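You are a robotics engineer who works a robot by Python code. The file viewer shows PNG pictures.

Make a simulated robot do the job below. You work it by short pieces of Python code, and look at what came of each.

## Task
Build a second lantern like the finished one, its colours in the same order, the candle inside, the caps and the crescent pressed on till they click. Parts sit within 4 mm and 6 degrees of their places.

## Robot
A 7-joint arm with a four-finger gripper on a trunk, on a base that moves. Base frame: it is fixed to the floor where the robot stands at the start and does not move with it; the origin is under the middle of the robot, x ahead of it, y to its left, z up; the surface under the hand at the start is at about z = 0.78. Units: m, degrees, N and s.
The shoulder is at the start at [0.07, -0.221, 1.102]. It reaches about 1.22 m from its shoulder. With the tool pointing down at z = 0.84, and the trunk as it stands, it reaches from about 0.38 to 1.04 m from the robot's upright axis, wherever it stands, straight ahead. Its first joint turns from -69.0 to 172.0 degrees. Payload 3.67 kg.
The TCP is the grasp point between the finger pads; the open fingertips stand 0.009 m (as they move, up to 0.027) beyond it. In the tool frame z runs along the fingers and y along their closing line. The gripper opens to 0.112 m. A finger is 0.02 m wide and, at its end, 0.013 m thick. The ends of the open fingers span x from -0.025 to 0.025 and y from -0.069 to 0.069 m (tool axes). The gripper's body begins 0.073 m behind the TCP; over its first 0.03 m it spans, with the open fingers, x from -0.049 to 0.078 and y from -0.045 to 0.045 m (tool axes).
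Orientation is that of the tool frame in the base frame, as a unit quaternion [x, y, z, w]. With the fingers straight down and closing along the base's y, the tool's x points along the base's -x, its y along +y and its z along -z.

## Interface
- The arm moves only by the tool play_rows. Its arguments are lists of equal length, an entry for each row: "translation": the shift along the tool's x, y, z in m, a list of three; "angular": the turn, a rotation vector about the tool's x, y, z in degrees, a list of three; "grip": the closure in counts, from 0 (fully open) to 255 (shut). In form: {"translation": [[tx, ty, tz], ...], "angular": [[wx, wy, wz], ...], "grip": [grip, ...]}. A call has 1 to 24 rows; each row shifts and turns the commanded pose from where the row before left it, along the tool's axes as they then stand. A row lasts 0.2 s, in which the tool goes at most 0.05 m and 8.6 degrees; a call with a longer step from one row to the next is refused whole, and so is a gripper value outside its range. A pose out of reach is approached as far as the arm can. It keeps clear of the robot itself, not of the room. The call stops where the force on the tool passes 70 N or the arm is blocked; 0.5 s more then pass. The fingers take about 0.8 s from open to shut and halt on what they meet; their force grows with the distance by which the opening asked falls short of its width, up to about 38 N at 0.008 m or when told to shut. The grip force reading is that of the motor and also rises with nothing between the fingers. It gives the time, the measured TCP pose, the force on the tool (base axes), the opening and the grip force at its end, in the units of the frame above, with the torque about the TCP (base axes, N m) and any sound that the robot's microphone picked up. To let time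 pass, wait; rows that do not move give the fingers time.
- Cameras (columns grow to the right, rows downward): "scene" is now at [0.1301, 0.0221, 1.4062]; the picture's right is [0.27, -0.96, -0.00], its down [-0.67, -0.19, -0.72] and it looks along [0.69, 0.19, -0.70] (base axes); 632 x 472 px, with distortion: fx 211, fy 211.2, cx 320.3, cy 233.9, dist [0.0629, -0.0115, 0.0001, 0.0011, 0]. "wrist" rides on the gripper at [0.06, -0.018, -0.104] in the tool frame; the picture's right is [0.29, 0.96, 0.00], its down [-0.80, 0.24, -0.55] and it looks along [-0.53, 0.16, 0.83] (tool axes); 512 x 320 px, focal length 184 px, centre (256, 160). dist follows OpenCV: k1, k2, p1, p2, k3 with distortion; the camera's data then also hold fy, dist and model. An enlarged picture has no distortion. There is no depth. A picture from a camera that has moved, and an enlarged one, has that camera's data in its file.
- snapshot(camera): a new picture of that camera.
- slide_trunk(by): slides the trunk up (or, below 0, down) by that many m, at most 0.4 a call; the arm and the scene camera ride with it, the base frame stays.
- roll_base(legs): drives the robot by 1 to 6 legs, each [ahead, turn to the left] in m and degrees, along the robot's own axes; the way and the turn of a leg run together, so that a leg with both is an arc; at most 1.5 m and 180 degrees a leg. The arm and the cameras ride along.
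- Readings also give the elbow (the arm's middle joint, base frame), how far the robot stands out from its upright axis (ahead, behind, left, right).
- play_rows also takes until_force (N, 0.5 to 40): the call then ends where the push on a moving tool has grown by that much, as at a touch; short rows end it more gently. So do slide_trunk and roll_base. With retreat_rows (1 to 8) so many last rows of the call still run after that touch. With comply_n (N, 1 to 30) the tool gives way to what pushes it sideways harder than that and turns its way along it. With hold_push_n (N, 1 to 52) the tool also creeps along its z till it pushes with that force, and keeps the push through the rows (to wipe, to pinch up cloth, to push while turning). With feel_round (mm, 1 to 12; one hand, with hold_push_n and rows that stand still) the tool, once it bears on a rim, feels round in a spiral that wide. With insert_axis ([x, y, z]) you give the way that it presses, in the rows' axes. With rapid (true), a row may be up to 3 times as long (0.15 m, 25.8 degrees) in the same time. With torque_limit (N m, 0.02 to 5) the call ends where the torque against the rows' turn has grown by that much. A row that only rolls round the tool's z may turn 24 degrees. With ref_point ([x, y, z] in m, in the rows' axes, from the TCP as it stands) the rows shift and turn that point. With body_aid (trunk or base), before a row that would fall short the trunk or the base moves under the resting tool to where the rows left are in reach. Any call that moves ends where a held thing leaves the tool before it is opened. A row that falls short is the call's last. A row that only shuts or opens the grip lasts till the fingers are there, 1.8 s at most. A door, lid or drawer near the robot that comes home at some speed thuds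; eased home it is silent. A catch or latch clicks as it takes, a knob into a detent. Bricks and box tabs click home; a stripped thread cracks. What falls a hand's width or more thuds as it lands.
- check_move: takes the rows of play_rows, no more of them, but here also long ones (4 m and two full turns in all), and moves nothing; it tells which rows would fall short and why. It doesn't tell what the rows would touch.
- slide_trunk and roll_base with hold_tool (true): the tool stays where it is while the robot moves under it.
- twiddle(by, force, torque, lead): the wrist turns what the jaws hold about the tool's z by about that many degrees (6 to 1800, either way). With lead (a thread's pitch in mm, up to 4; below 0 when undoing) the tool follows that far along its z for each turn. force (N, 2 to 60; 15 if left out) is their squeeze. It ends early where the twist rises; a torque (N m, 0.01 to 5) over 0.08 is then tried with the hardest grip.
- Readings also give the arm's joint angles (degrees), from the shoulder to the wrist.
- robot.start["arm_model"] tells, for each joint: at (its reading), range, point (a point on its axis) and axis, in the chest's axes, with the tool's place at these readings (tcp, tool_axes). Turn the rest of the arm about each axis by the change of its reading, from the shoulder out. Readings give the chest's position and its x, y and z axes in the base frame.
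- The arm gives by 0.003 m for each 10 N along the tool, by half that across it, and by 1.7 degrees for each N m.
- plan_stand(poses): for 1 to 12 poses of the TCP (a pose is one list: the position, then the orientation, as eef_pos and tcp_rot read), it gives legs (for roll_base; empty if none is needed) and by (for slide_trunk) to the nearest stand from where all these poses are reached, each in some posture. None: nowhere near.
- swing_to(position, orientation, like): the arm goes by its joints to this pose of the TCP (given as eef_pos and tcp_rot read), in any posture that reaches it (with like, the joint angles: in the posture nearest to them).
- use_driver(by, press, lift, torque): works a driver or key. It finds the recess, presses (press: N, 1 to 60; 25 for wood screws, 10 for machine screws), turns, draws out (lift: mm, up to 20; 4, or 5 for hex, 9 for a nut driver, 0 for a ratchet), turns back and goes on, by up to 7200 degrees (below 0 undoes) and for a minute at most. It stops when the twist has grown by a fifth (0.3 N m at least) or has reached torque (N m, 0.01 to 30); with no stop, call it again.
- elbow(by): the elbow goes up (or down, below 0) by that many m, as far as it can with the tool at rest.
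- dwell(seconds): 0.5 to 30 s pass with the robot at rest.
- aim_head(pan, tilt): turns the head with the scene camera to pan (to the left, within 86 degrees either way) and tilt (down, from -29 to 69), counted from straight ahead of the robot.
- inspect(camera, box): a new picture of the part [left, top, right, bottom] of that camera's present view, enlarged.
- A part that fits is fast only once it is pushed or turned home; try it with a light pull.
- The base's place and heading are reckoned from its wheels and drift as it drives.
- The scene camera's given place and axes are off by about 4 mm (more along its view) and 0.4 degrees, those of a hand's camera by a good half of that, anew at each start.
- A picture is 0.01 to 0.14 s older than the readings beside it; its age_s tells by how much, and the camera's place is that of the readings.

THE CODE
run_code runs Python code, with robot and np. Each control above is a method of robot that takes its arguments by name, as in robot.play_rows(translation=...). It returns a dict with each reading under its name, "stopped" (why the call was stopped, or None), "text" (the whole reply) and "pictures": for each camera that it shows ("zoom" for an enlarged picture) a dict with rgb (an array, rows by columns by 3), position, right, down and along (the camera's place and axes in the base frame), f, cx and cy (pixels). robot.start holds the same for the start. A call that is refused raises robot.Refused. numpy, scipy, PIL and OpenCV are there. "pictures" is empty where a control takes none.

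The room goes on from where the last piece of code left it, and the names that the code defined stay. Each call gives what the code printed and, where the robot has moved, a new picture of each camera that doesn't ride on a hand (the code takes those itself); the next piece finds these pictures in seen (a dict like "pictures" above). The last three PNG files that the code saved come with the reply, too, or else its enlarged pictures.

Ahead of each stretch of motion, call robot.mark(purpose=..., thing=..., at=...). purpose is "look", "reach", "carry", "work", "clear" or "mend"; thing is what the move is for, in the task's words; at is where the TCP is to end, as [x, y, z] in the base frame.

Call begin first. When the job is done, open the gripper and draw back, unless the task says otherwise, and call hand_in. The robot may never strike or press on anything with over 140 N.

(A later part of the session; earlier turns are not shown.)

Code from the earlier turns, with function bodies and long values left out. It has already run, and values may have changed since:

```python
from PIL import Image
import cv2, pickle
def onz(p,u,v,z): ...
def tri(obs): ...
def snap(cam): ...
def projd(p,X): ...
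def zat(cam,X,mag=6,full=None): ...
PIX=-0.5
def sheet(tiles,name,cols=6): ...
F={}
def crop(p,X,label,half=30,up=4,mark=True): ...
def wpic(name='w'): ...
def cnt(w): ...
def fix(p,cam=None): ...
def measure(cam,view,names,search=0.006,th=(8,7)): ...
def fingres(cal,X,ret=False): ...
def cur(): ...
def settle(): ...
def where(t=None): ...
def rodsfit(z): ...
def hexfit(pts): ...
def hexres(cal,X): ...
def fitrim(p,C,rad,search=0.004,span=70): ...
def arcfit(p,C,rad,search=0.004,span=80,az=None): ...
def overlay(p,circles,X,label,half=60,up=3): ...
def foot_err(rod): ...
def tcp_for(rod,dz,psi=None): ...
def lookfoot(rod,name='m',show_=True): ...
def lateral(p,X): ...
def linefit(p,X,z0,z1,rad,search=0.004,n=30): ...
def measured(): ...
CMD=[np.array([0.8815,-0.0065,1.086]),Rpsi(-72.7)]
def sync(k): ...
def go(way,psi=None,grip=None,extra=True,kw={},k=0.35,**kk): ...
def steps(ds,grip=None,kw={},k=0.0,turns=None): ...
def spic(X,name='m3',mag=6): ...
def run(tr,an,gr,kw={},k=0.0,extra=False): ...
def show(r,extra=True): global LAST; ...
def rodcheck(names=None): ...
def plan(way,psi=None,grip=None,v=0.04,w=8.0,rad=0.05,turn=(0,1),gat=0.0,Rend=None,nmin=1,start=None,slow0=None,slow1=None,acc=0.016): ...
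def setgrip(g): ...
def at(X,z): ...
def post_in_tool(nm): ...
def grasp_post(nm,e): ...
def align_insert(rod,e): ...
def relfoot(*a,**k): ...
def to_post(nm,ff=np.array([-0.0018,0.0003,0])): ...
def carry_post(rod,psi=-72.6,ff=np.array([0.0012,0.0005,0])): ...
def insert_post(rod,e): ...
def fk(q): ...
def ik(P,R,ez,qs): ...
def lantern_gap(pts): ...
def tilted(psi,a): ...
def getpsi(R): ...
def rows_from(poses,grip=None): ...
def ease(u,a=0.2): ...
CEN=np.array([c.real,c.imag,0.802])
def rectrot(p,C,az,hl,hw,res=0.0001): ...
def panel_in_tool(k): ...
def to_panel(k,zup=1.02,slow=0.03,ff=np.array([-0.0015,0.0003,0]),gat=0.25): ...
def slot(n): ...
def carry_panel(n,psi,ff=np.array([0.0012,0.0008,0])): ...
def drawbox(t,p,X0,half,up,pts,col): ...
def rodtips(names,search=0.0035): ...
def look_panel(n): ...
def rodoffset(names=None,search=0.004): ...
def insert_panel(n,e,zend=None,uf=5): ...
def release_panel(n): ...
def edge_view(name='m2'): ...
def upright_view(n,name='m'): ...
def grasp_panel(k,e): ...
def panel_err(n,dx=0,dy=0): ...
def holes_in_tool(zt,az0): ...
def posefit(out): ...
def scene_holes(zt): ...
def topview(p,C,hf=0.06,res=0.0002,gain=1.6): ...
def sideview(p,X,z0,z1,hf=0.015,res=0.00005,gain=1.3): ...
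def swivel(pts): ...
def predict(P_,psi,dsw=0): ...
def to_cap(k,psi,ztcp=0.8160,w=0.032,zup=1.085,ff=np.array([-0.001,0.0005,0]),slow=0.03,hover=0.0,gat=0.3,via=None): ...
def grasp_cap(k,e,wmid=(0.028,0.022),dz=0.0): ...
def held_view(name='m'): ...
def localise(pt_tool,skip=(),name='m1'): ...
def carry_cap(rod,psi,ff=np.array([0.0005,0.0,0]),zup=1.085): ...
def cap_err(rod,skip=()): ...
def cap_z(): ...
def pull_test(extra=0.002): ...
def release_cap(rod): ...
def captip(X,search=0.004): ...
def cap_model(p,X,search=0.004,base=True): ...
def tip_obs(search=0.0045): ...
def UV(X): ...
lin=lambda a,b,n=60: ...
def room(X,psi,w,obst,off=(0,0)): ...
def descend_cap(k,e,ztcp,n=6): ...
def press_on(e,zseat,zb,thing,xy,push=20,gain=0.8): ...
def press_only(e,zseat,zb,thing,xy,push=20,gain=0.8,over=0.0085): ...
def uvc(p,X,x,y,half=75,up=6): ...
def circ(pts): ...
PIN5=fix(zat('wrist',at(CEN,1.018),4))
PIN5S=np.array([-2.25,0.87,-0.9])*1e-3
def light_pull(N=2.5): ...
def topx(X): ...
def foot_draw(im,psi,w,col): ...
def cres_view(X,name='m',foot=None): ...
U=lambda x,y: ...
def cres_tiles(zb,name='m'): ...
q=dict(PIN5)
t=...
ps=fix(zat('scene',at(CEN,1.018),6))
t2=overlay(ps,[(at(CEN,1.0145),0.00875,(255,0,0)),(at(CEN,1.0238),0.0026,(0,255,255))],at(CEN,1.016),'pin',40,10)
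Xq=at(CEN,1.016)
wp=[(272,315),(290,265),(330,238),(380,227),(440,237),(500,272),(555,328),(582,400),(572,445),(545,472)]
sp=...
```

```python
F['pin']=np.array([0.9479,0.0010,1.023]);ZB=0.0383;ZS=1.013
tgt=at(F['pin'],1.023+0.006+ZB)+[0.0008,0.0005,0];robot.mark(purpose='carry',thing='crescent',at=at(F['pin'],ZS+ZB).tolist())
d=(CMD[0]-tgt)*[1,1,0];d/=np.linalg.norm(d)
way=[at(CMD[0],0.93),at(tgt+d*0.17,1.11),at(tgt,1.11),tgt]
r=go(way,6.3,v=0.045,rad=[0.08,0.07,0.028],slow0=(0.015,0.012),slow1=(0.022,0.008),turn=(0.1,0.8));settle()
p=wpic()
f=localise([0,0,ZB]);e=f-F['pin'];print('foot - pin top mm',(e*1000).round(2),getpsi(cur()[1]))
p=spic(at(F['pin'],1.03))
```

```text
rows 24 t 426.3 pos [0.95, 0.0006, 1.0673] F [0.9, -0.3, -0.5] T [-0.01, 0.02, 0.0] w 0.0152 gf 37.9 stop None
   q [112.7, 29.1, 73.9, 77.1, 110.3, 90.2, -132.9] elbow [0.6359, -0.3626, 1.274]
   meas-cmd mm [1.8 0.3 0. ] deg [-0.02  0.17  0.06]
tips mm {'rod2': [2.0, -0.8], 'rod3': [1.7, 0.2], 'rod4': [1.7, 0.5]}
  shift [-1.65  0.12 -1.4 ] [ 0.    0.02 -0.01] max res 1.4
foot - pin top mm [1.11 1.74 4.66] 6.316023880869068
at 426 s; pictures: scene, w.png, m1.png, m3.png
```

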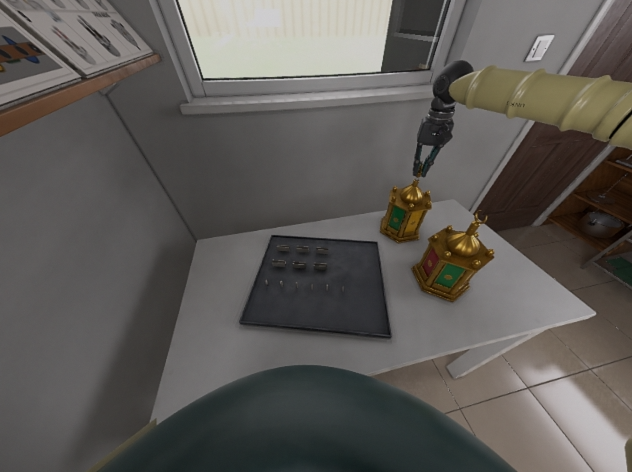

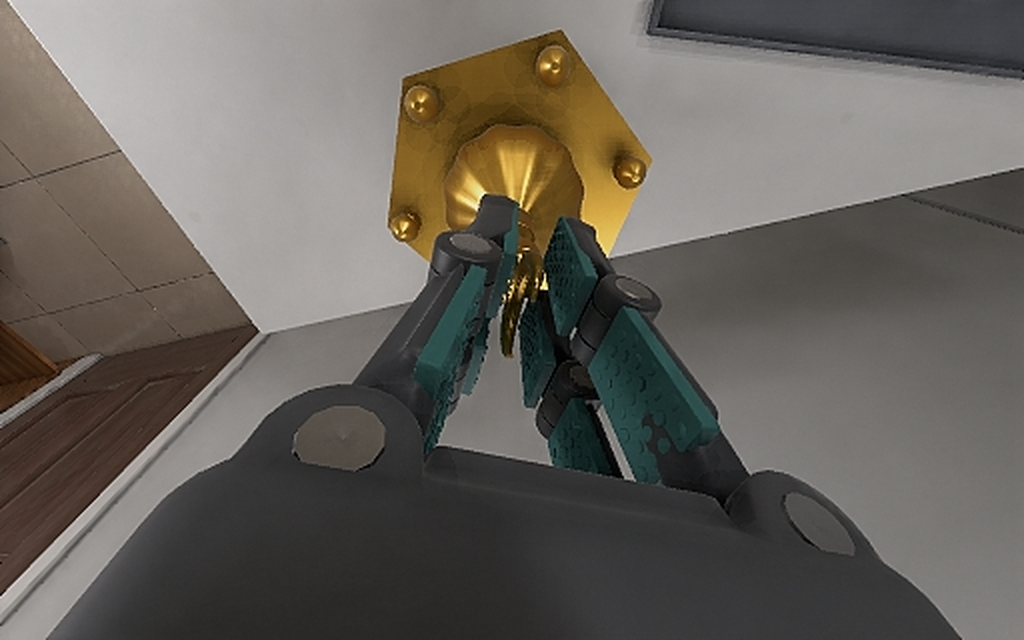

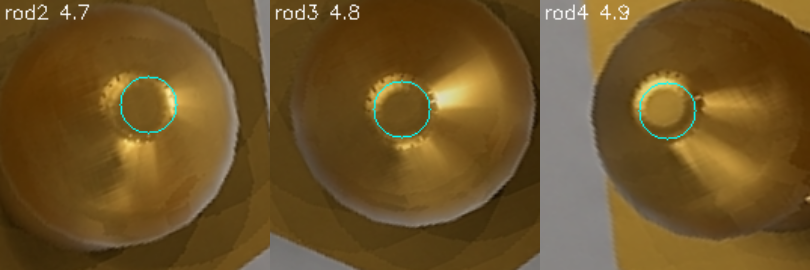

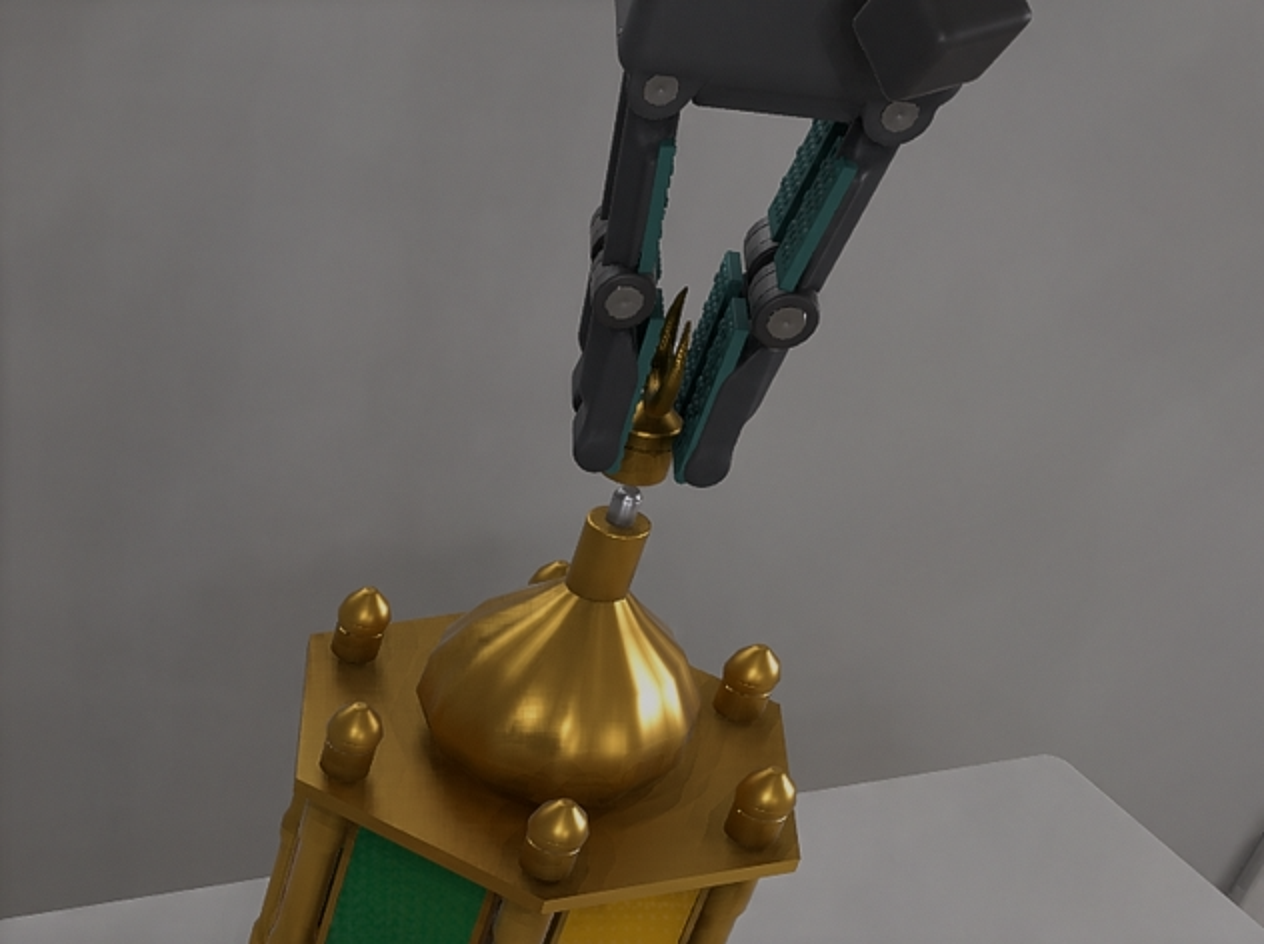

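```python
P,R=cur();FT=P+R@np.array([0,0,ZB]);ps=fix(zat('scene',at(F['pin'],1.022),6));Xs=at(F['pin'],1.022)
t2=overlay(ps,[(at(F['pin'],1.013),0.009,(255,0,0)),(f,0.0096,(0,255,255))],Xs,'scene',50,8)
sh=f-FT;pw=fix(zat('wrist',FT+R@np.array([0.012,0,0.004]),6));Xw=FT+R@np.array([0.010,0.002,0.004])
t1=overlay(pw,[(at(F['pin'],1.013)-sh,0.009,(255,0,0)),(FT,0.0096,(0,255,255))],Xw,'wrist',100,4)
sheet([np.clip(t1*1.2,0,255),np.clip(t2*1.4,0,255)],'m')
```

```text
at 426 s; pictures: m.png
```

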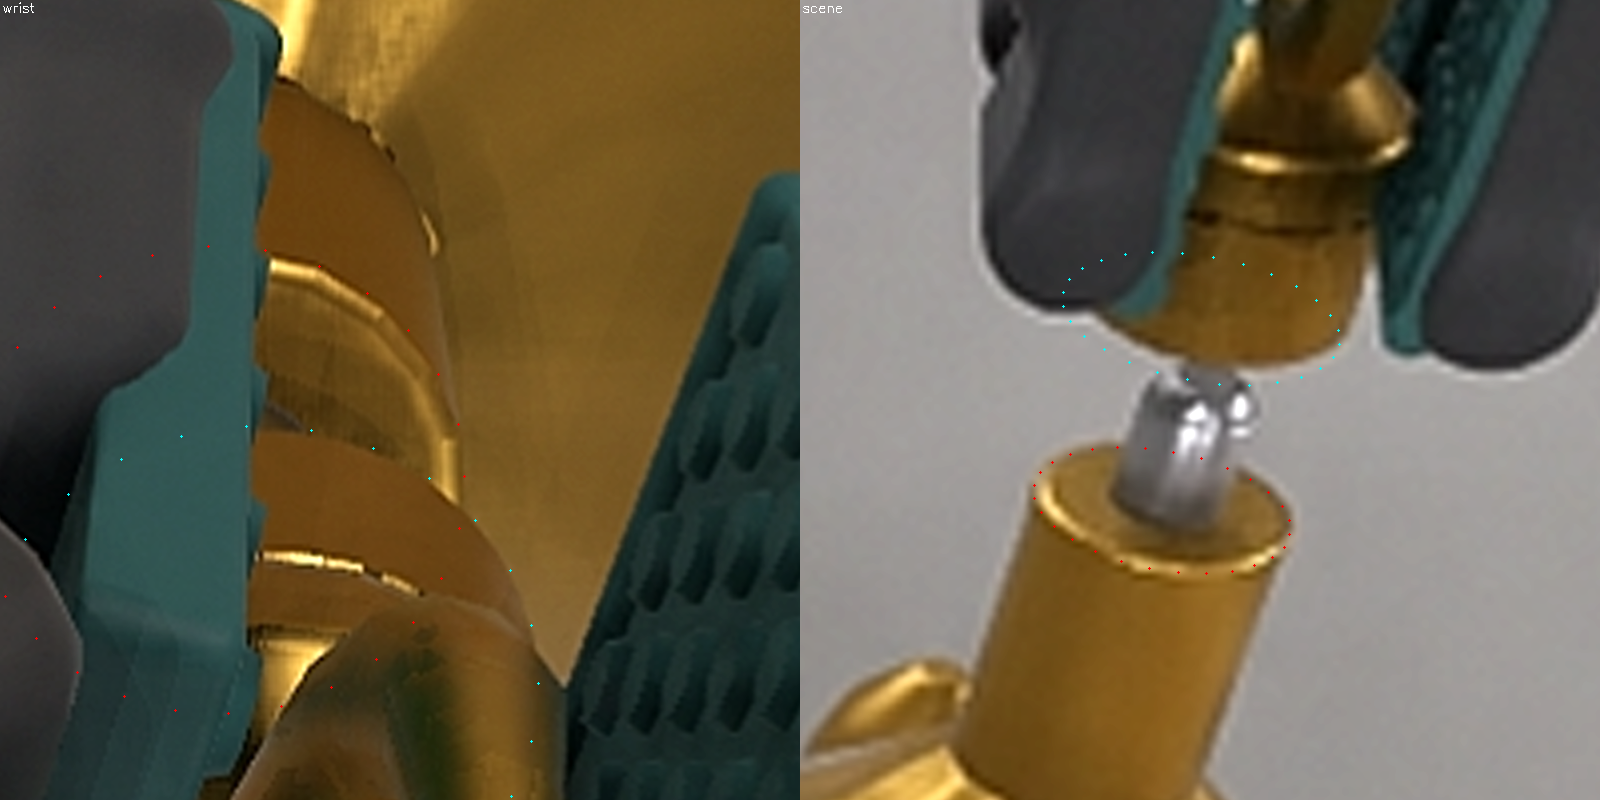

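```python
ok,r=press_only(np.array([0.0005,0.0014,0]),ZS,ZB,'crescent',F['pin'],over=0.008);print(ok)
if ok: print('holds',light_pull(2.0))
p=spic(at(F['pin'],1.03))
```

```text
rows 8 t 428.2 pos [0.9512, 0.0005, 1.0535] F [0.4, 0.0, 0.6] T [0.01, 0.0, -0.01] w 0.0152 gf 37.8 stop None
   meas-cmd mm [ 1.6  1.  -1.6] deg [-0.01  0.07  0.07]
foot z 1.0158
rows 9 t 430.3 pos [0.951, 0.0, 1.0523] F [1.9, 0.3, 16.1] T [0.09, 0.09, 0.03] w 0.0152 gf 37.1 stop None
   ** heard snap
   meas-cmd mm [1.3 0.4 8.6] deg [ 0.3  -0.04 -0.01]
foot z 1.0135
True
rows 4 t 431.2 pos [0.9512, -0.0001, 1.0523] F [0.6, 1.2, 3.2] T [0.08, -0.02, -0.01] w 0.0152 gf 37.8 stop None
   meas-cmd mm [1.5 0.3 0.8] deg [ 0.24 -0.01 -0.01]
rows 12 t 433.5 pos [0.9487, 0.0, 1.0525] F [-0.2, -0.1, 0.5] T [0.05, 0.0, 0.03] w 0.0152 gf 38.0 stop stopped in row 9: the force on the tool changed by as much as was asked; th
   ** heard pop
   meas-cmd mm [ 0.9 -0.3  0. ] deg [ 0.11  0.07 -0.02]
rose mm -0.3
holds False
at 433 s; pictures: scene, m3.png
```

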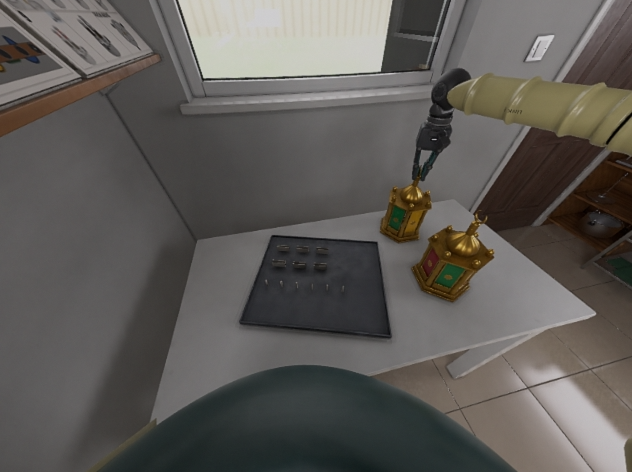

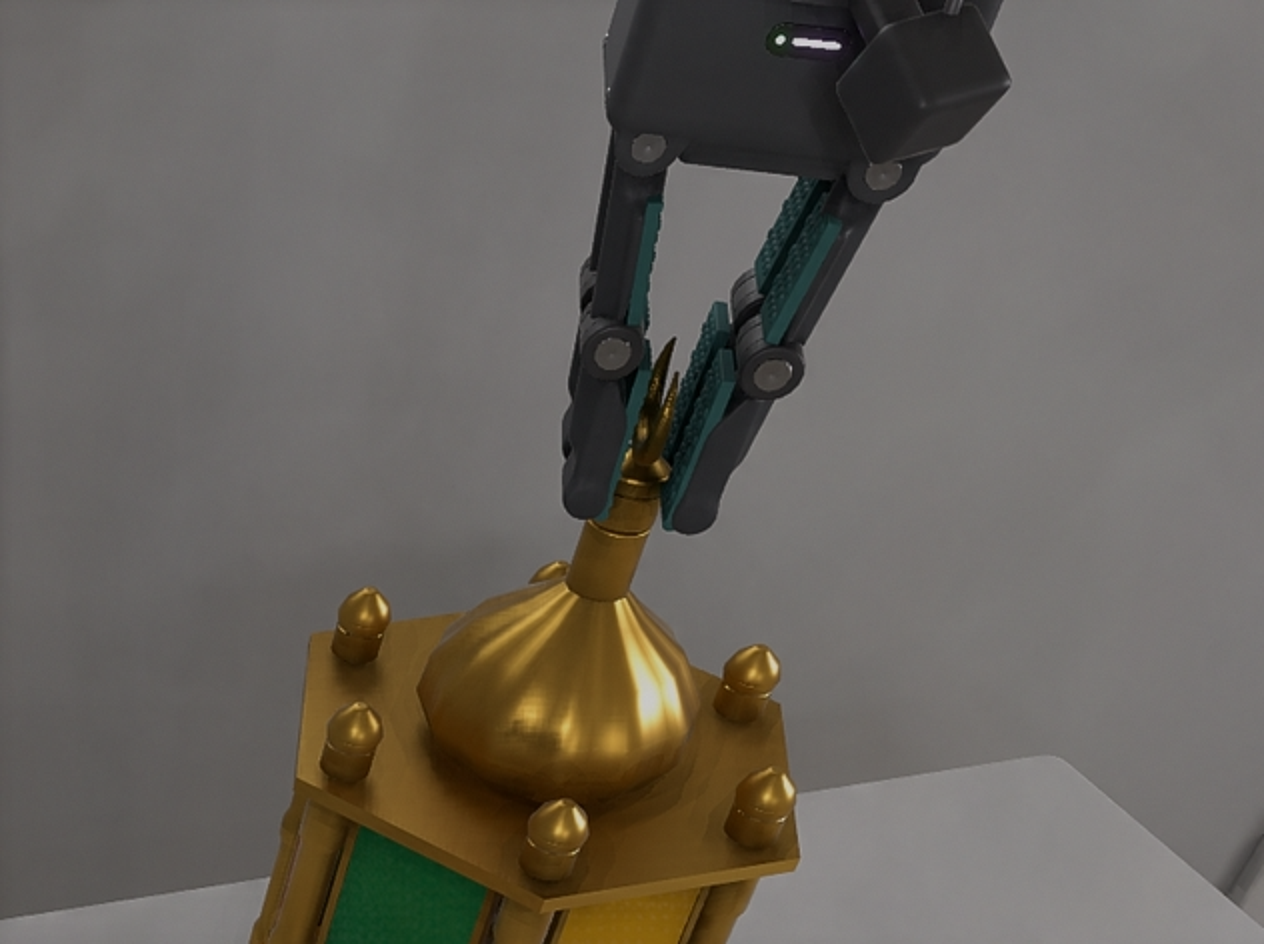

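```python
ps=fix(zat('scene',at(F['pin'],1.015),6))
t2=overlay(ps,[(at(F['pin'],1.013),0.009,(255,0,0))],at(F['pin'],1.016),'scene',40,10)
Image.fromarray(np.clip(t2*1.5,0,255).astype(np.uint8)).save('m3.png')
def cap_sheet(name='m'):
    ts=[]
    for i in (1,2,3,4,5):
        X=at(F['rod%d'%i],0.9365);p_=fix(zat('scene',X+[0,0,0.01],6))
        ts.append(np.clip(overlay(p_,[(X,0.0075,(255,0,0)),(X+[0,0,0.0232],0.002,(0,255,255))],X+[0,0,0.011],'rod%d'%i,28,6)*1.5,0,255))
    sheet(ts,name,5)
cap_sheet()
```

```text
at 433 s; pictures: m3.png, m.png
```

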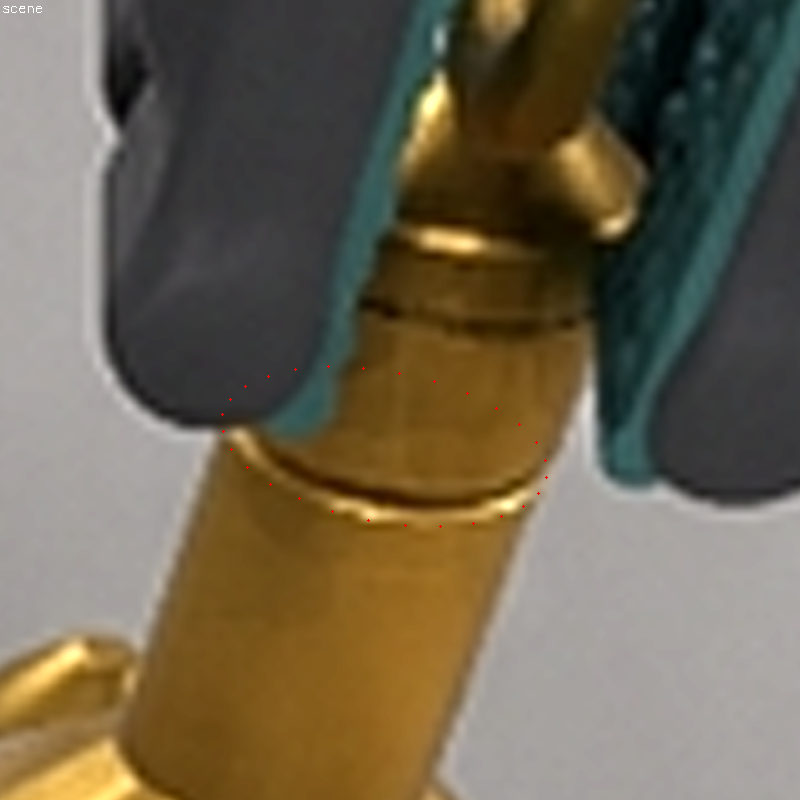

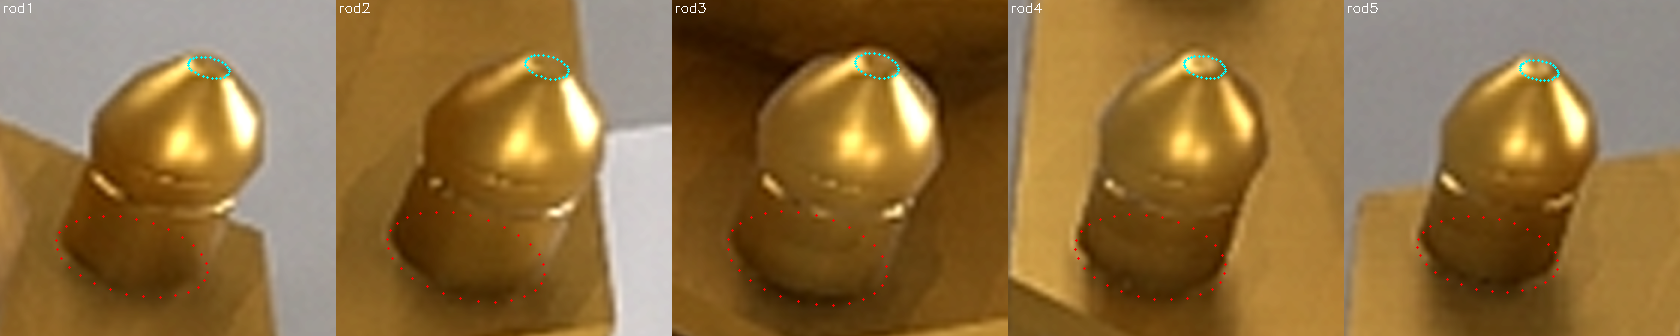

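```python
robot.mark(purpose='mend',thing='crescent',at=at(F['pin'],1.026+ZB).tolist())
r=steps([[0,0,0.0008],[0,0,0.0012],[0,0,0.002],[0,0,0.004],[0,0,0.004]],kw=dict(until_force=3));settle()
f=localise([0,0,ZB]);e=f-F['pin'];print('foot - pin top mm',(e*1000).round(2),getpsi(cur()[1]))
P,R=cur();FT=P+R@np.array([0,0,ZB]);ps=fix(zat('scene',at(F['pin'],1.022),6))
t2=overlay(ps,[(at(F['pin'],1.013),0.009,(255,0,0)),(f,0.0096,(0,255,255))],Xs,'scene',50,8)
sh=f-FT;pw=fix(zat('wrist',FT+R@np.array([0.012,0,0.004]),6));Xw=FT+R@np.array([0.010,0.002,0.004])
t1=overlay(pw,[(at(F['pin'],1.013)-sh,0.009,(255,0,0)),(FT,0.0096,(0,255,255))],Xw,'wrist',100,4)
sheet([np.clip(t1*1.2,0,255),np.clip(t2*1.4,0,255)],'m')
```

```text
rows 5 t 434.8 pos [0.9501, 0.0018, 1.0633] F [-0.3, 0.2, 0.0] T [0.01, 0.01, 0.04] w 0.0152 gf 38.1 stop None
   meas-cmd mm [0.9 1.7 0.9] deg [0.03 0.09 0.01]
tips mm {'rod2': [1.1, -1.2], 'rod3': [0.4, -0.1], 'rod4': [1.0, 1.1]}
  shift [-0.61  0.42 -3.22] [-0.01  0.01  0.01] max res 3.2
foot - pin top mm [0.92 1.87 0.58] 6.354941472808093
at 435 s; pictures: scene, m1.png, m.png
```

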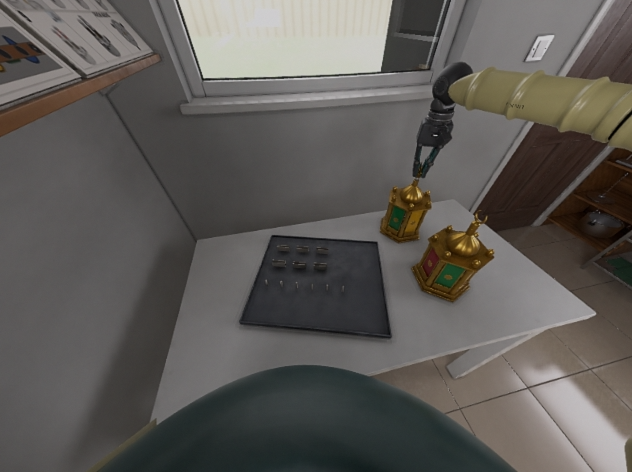

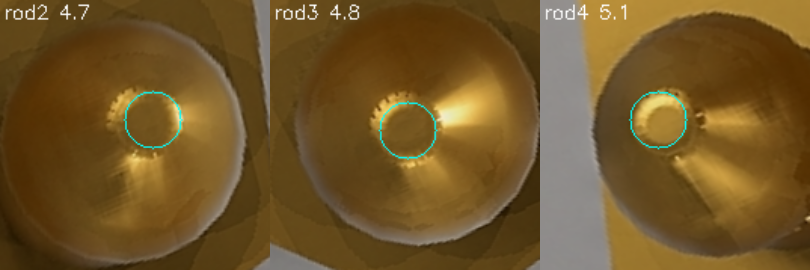

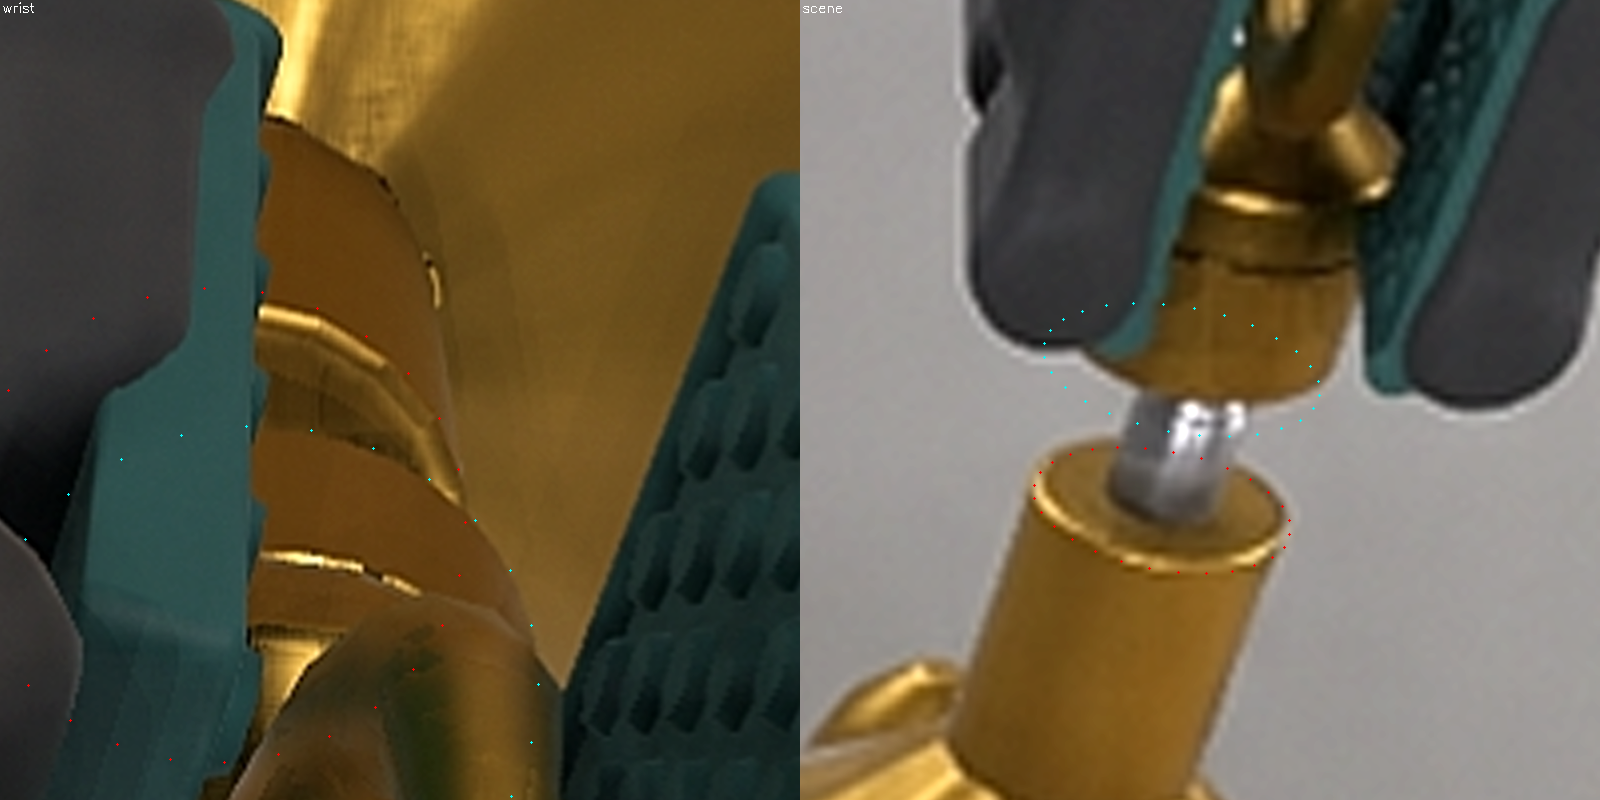

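```python
robot.mark(purpose='work',thing='crescent',at=at(F['pin'],ZS+ZB).tolist())
h=CMD[0][2]-ZB-ZS;print(h)
r=steps([[0,-0.0005,-0.0006],[0,-0.0002,-0.0012]]+[[0,0,-(h-0.0018-0.002)/5]]*5+[[0,0,-0.0007]]*10,kw=dict(until_force=5));print('foot z',measured()[0][2]-ZB,r['stopped'])
```

```text
0.012184174230838174
rows 17 t 438.4 pos [0.9494, -0.0009, 1.0512] F [-0.2, 0.0, 1.7] T [0.06, -0.03, 0.0] w 0.0152 gf 37.7 stop stopped in row 15: the force on the tool changed by as much as was asked; t
   ** heard snap
   meas-cmd mm [0.3 0.2 0. ] deg [0.24 0.1  0.01]
foot z 1.012855807412097 stopped in row 15: the force on the tool changed by as much as was asked; the commanded pose now lies on the row's line, as far along as the tool got
at 438 s; pictures: scene
```

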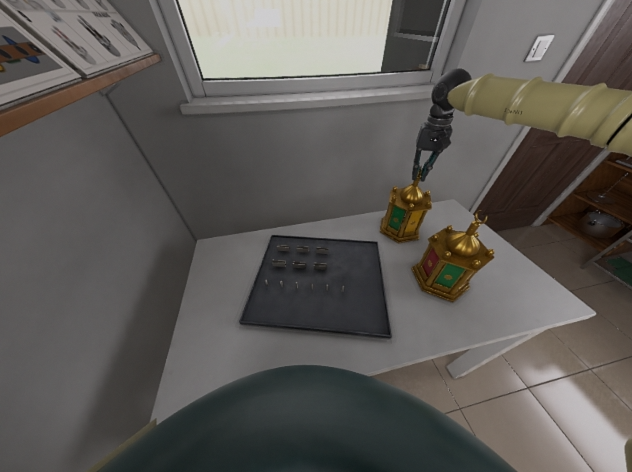

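```python
Z0=measured()[0][2]
r=steps([[0,0,0.0006],[0,0,0.0005],[0,0,0.0004],[0,0,0],[0,0,0],[0,0,0],[0,0,0]]);print('rose',measured()[0][2]-Z0)
```

```text
rows 7 t 439.9 pos [0.9499, -0.0011, 1.0517] F [-0.5, -0.4, -2.8] T [0.05, 0.0, -0.02] w 0.0152 gf 36.7 stop None
   ** mean force [-0.25, 0.54, -3.19]
   meas-cmd mm [ 1.9 -0.3 -1.6] deg [ 0.15  0.06 -0.  ]
rose -9.76217046047001e-05
at 440 s; pictures: scene
```

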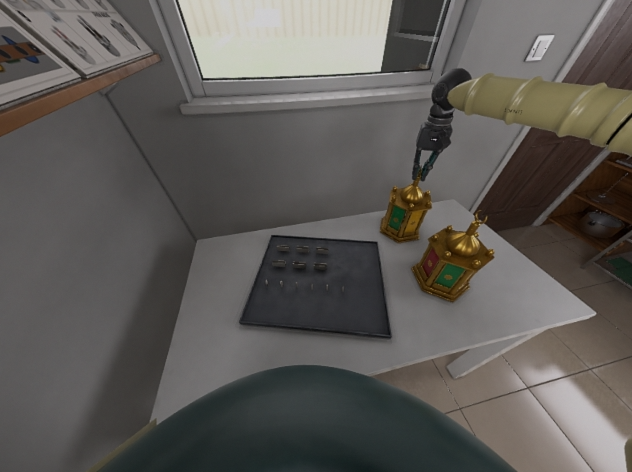

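```python
END=np.array([0.80,0.15,1.15])
print(predict(END,-10))
robot.mark(purpose='clear',thing='crescent',at=END.tolist())
r=steps([[0,0,-0.0012],[0,0,0]],grip=[255,cnt(0.040)])
print('heard' in r,r['grip_width'])
if 'heard' not in r and r['grip_width']>0.028:
    r=go([at(F['pin'],1.145),END],-10,cnt(0.075),v=0.04,rad=[0.035],slow0=(0.03,0.014),slow1=(0.03,0.02),turn=(0.35,0.95),gat=0.35);settle()
p=wpic();p=spic(at(F['pin'],0.93),'m3',4)
```

```text
(16, array([118.,  21.,  82.,  88., 115.,  94., -97.]), array([ 0.632, -0.299,  1.326]), np.float64(0.224))
rows 2 t 440.7 pos [0.9492, -0.0012, 1.0515] F [-0.5, 0.1, 0.4] T [0.0, -0.01, 0.03] w 0.0403 gf 0.1 stop None
   meas-cmd mm [ 0.4 -1.1 -0. ] deg [0.21 0.09 0.01]
False 0.0403
rows 12 t 443.6 pos [0.802, 0.1488, 1.1517] F [-0.1, -0.1, 0.4] T [-0.02, 0.0, 0.01] w 0.0753 gf 0.0 stop None
   q [121.3, 21.0, 76.8, 87.7, 118.9, 90.1, -98.8] elbow [0.6158, -0.2955, 1.3523]
   meas-cmd mm [ 2.3 -0.9  1.5] deg [ 0.17 -0.14  0.29]
at 444 s; pictures: scene, w.png, m3.png
```

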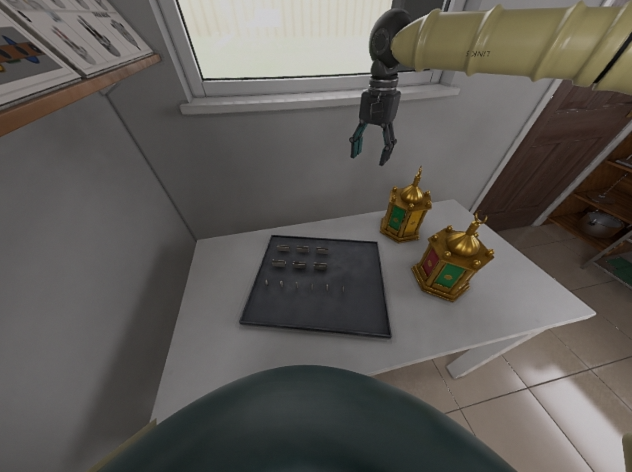

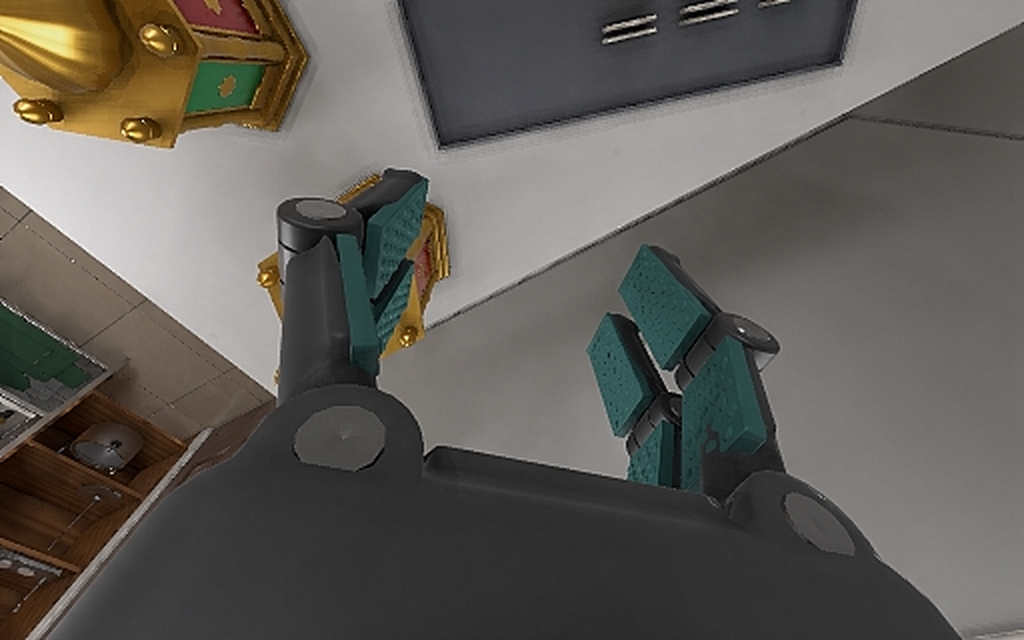

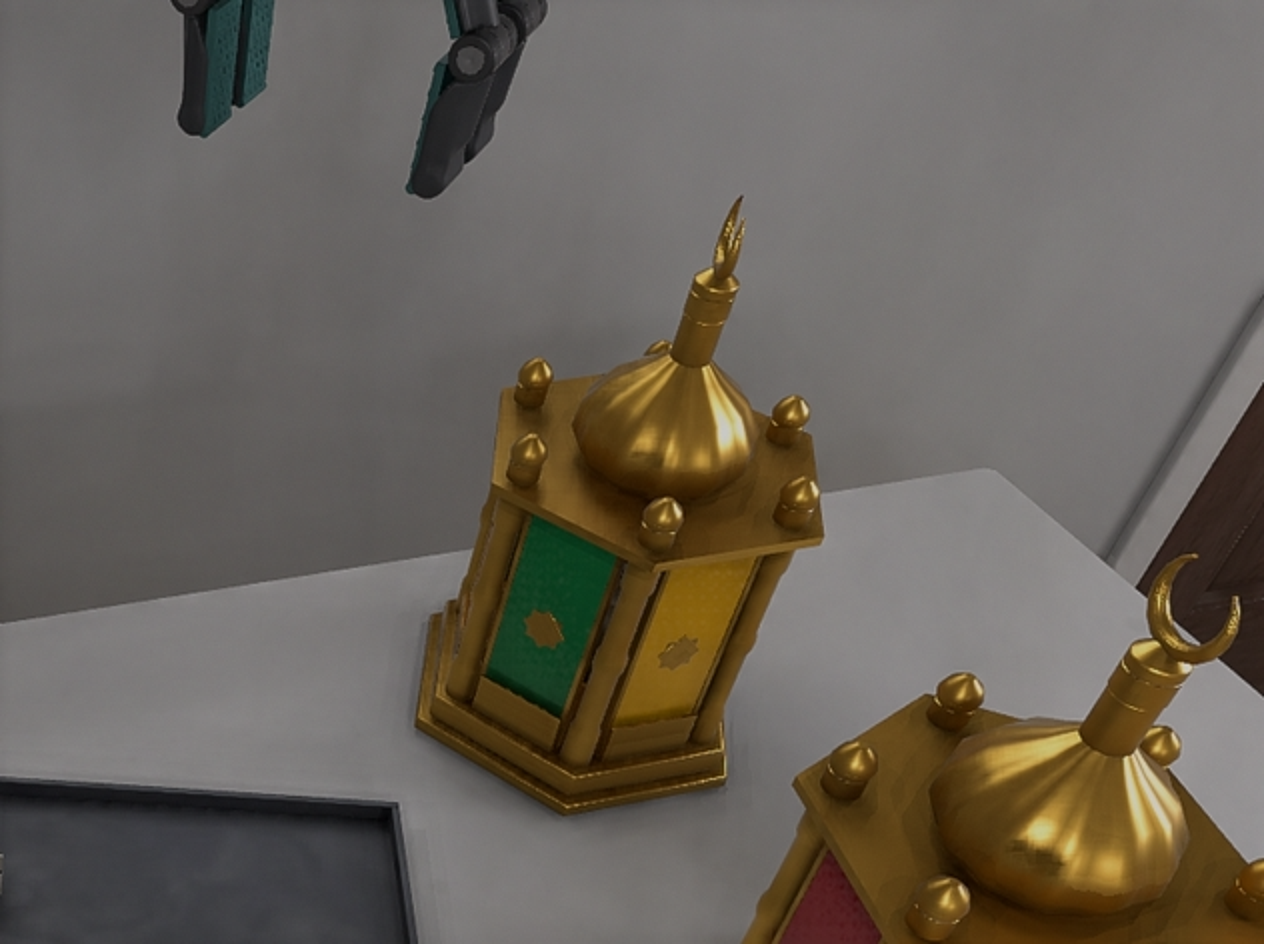

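```python
cap_sheet('m')
ps=fix(zat('scene',at(F['pin'],1.03),6));a=np.radians(6.75);u=np.array([np.cos(a),np.sin(a),0])
t2=overlay(ps,[(at(F['pin'],1.013),0.009,(255,0,0)),(at(F['pin'],1.0635)+0.0104*u,0.001,(0,255,255)),(at(F['pin'],1.0635)-0.0104*u,0.001,(0,255,255))],at(F['pin'],1.032),'mine',65,6)
Image.fromarray(np.clip(t2*1.5,0,255).astype(np.uint8)).save('m3.png')
s0=robot.start['pictures']['scene'];s1=snap('scene');ts=[]
for s in (s0,s1):
    Xm=np.array([0.7476,-0.1583,0.9597]);u0,v0=projd(s,Xm-[0,0,0.04])[0];up=6;hf=65
    M=np.array([[up,0,(hf-(u0+PIX))*up-0.5],[0,up,(hf-(v0+PIX))*up-0.5]]);t=cv2.warpAffine(s['rgb'],M,(2*hf*up,2*hf*up),flags=cv2.INTER_CUBIC)
    for i in range(6):
        a=np.radians(27.3+60*i);uu,vv=projd(s,Xm+0.0678*np.array([np.cos(a),np.sin(a),0]))[0];cv2.circle(t,(int((uu-u0+hf)*up),int((vv-v0+hf)*up)),4,(0,255,255),1)
    ts.append(t)
sheet(ts,'m1')
```

```text
at 444 s; pictures: m.png, m3.png, m1.png
```

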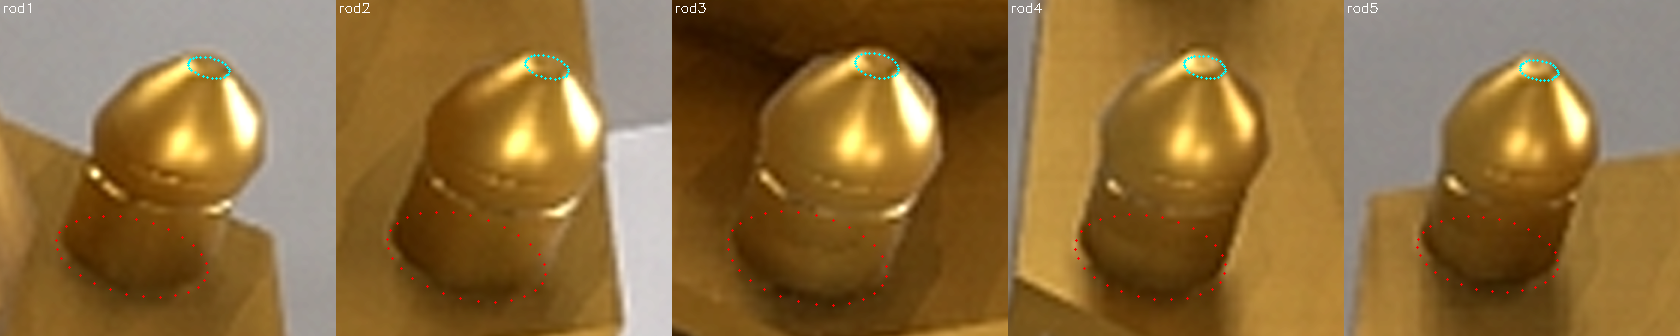

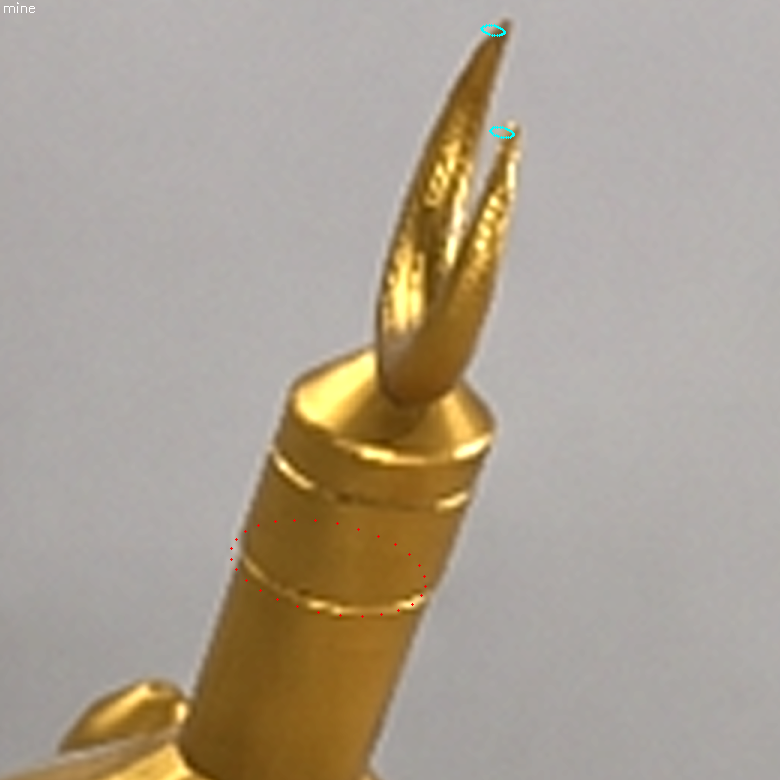

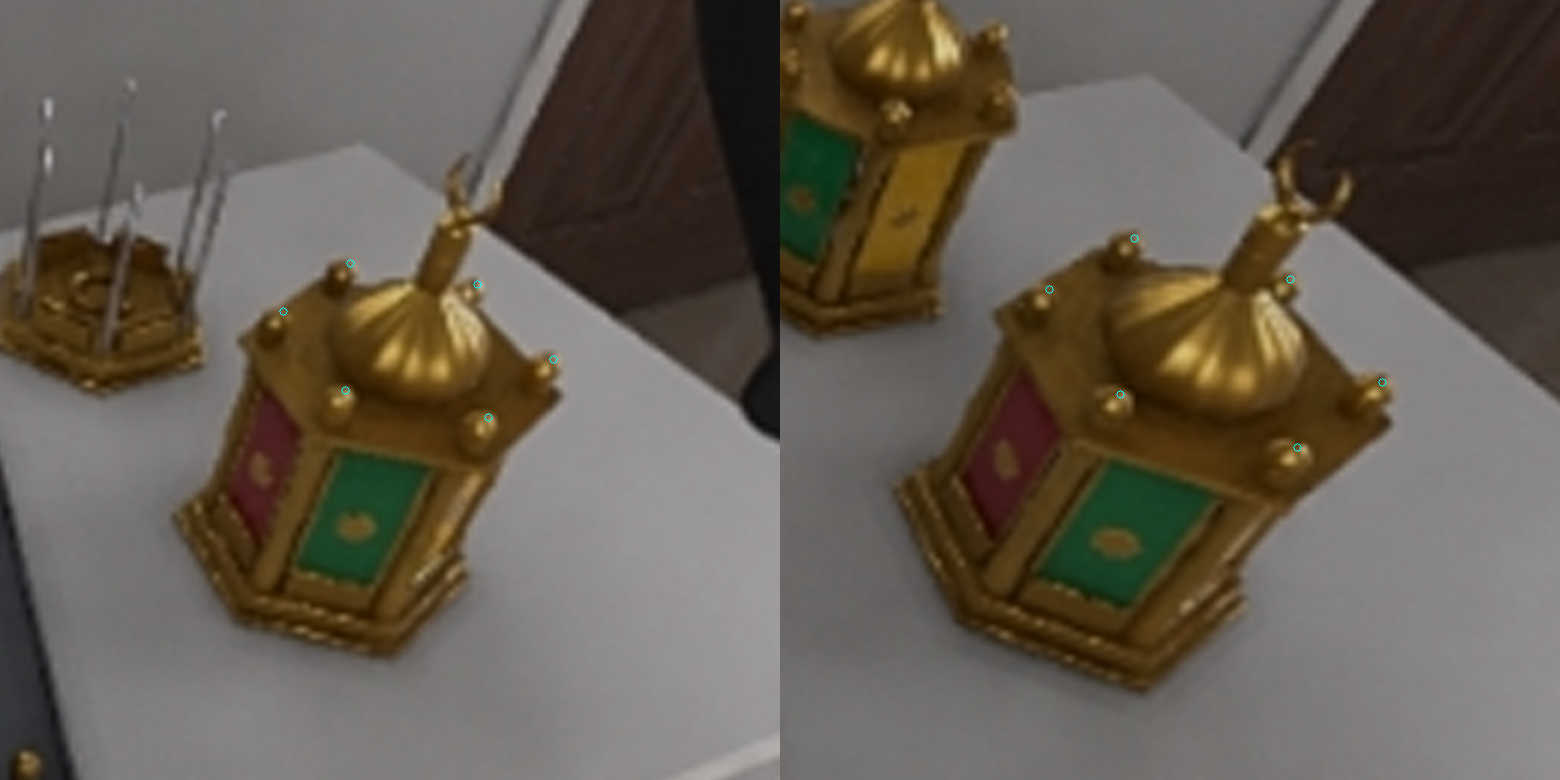

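Request:
hand_in()

```text
Handed in.
```

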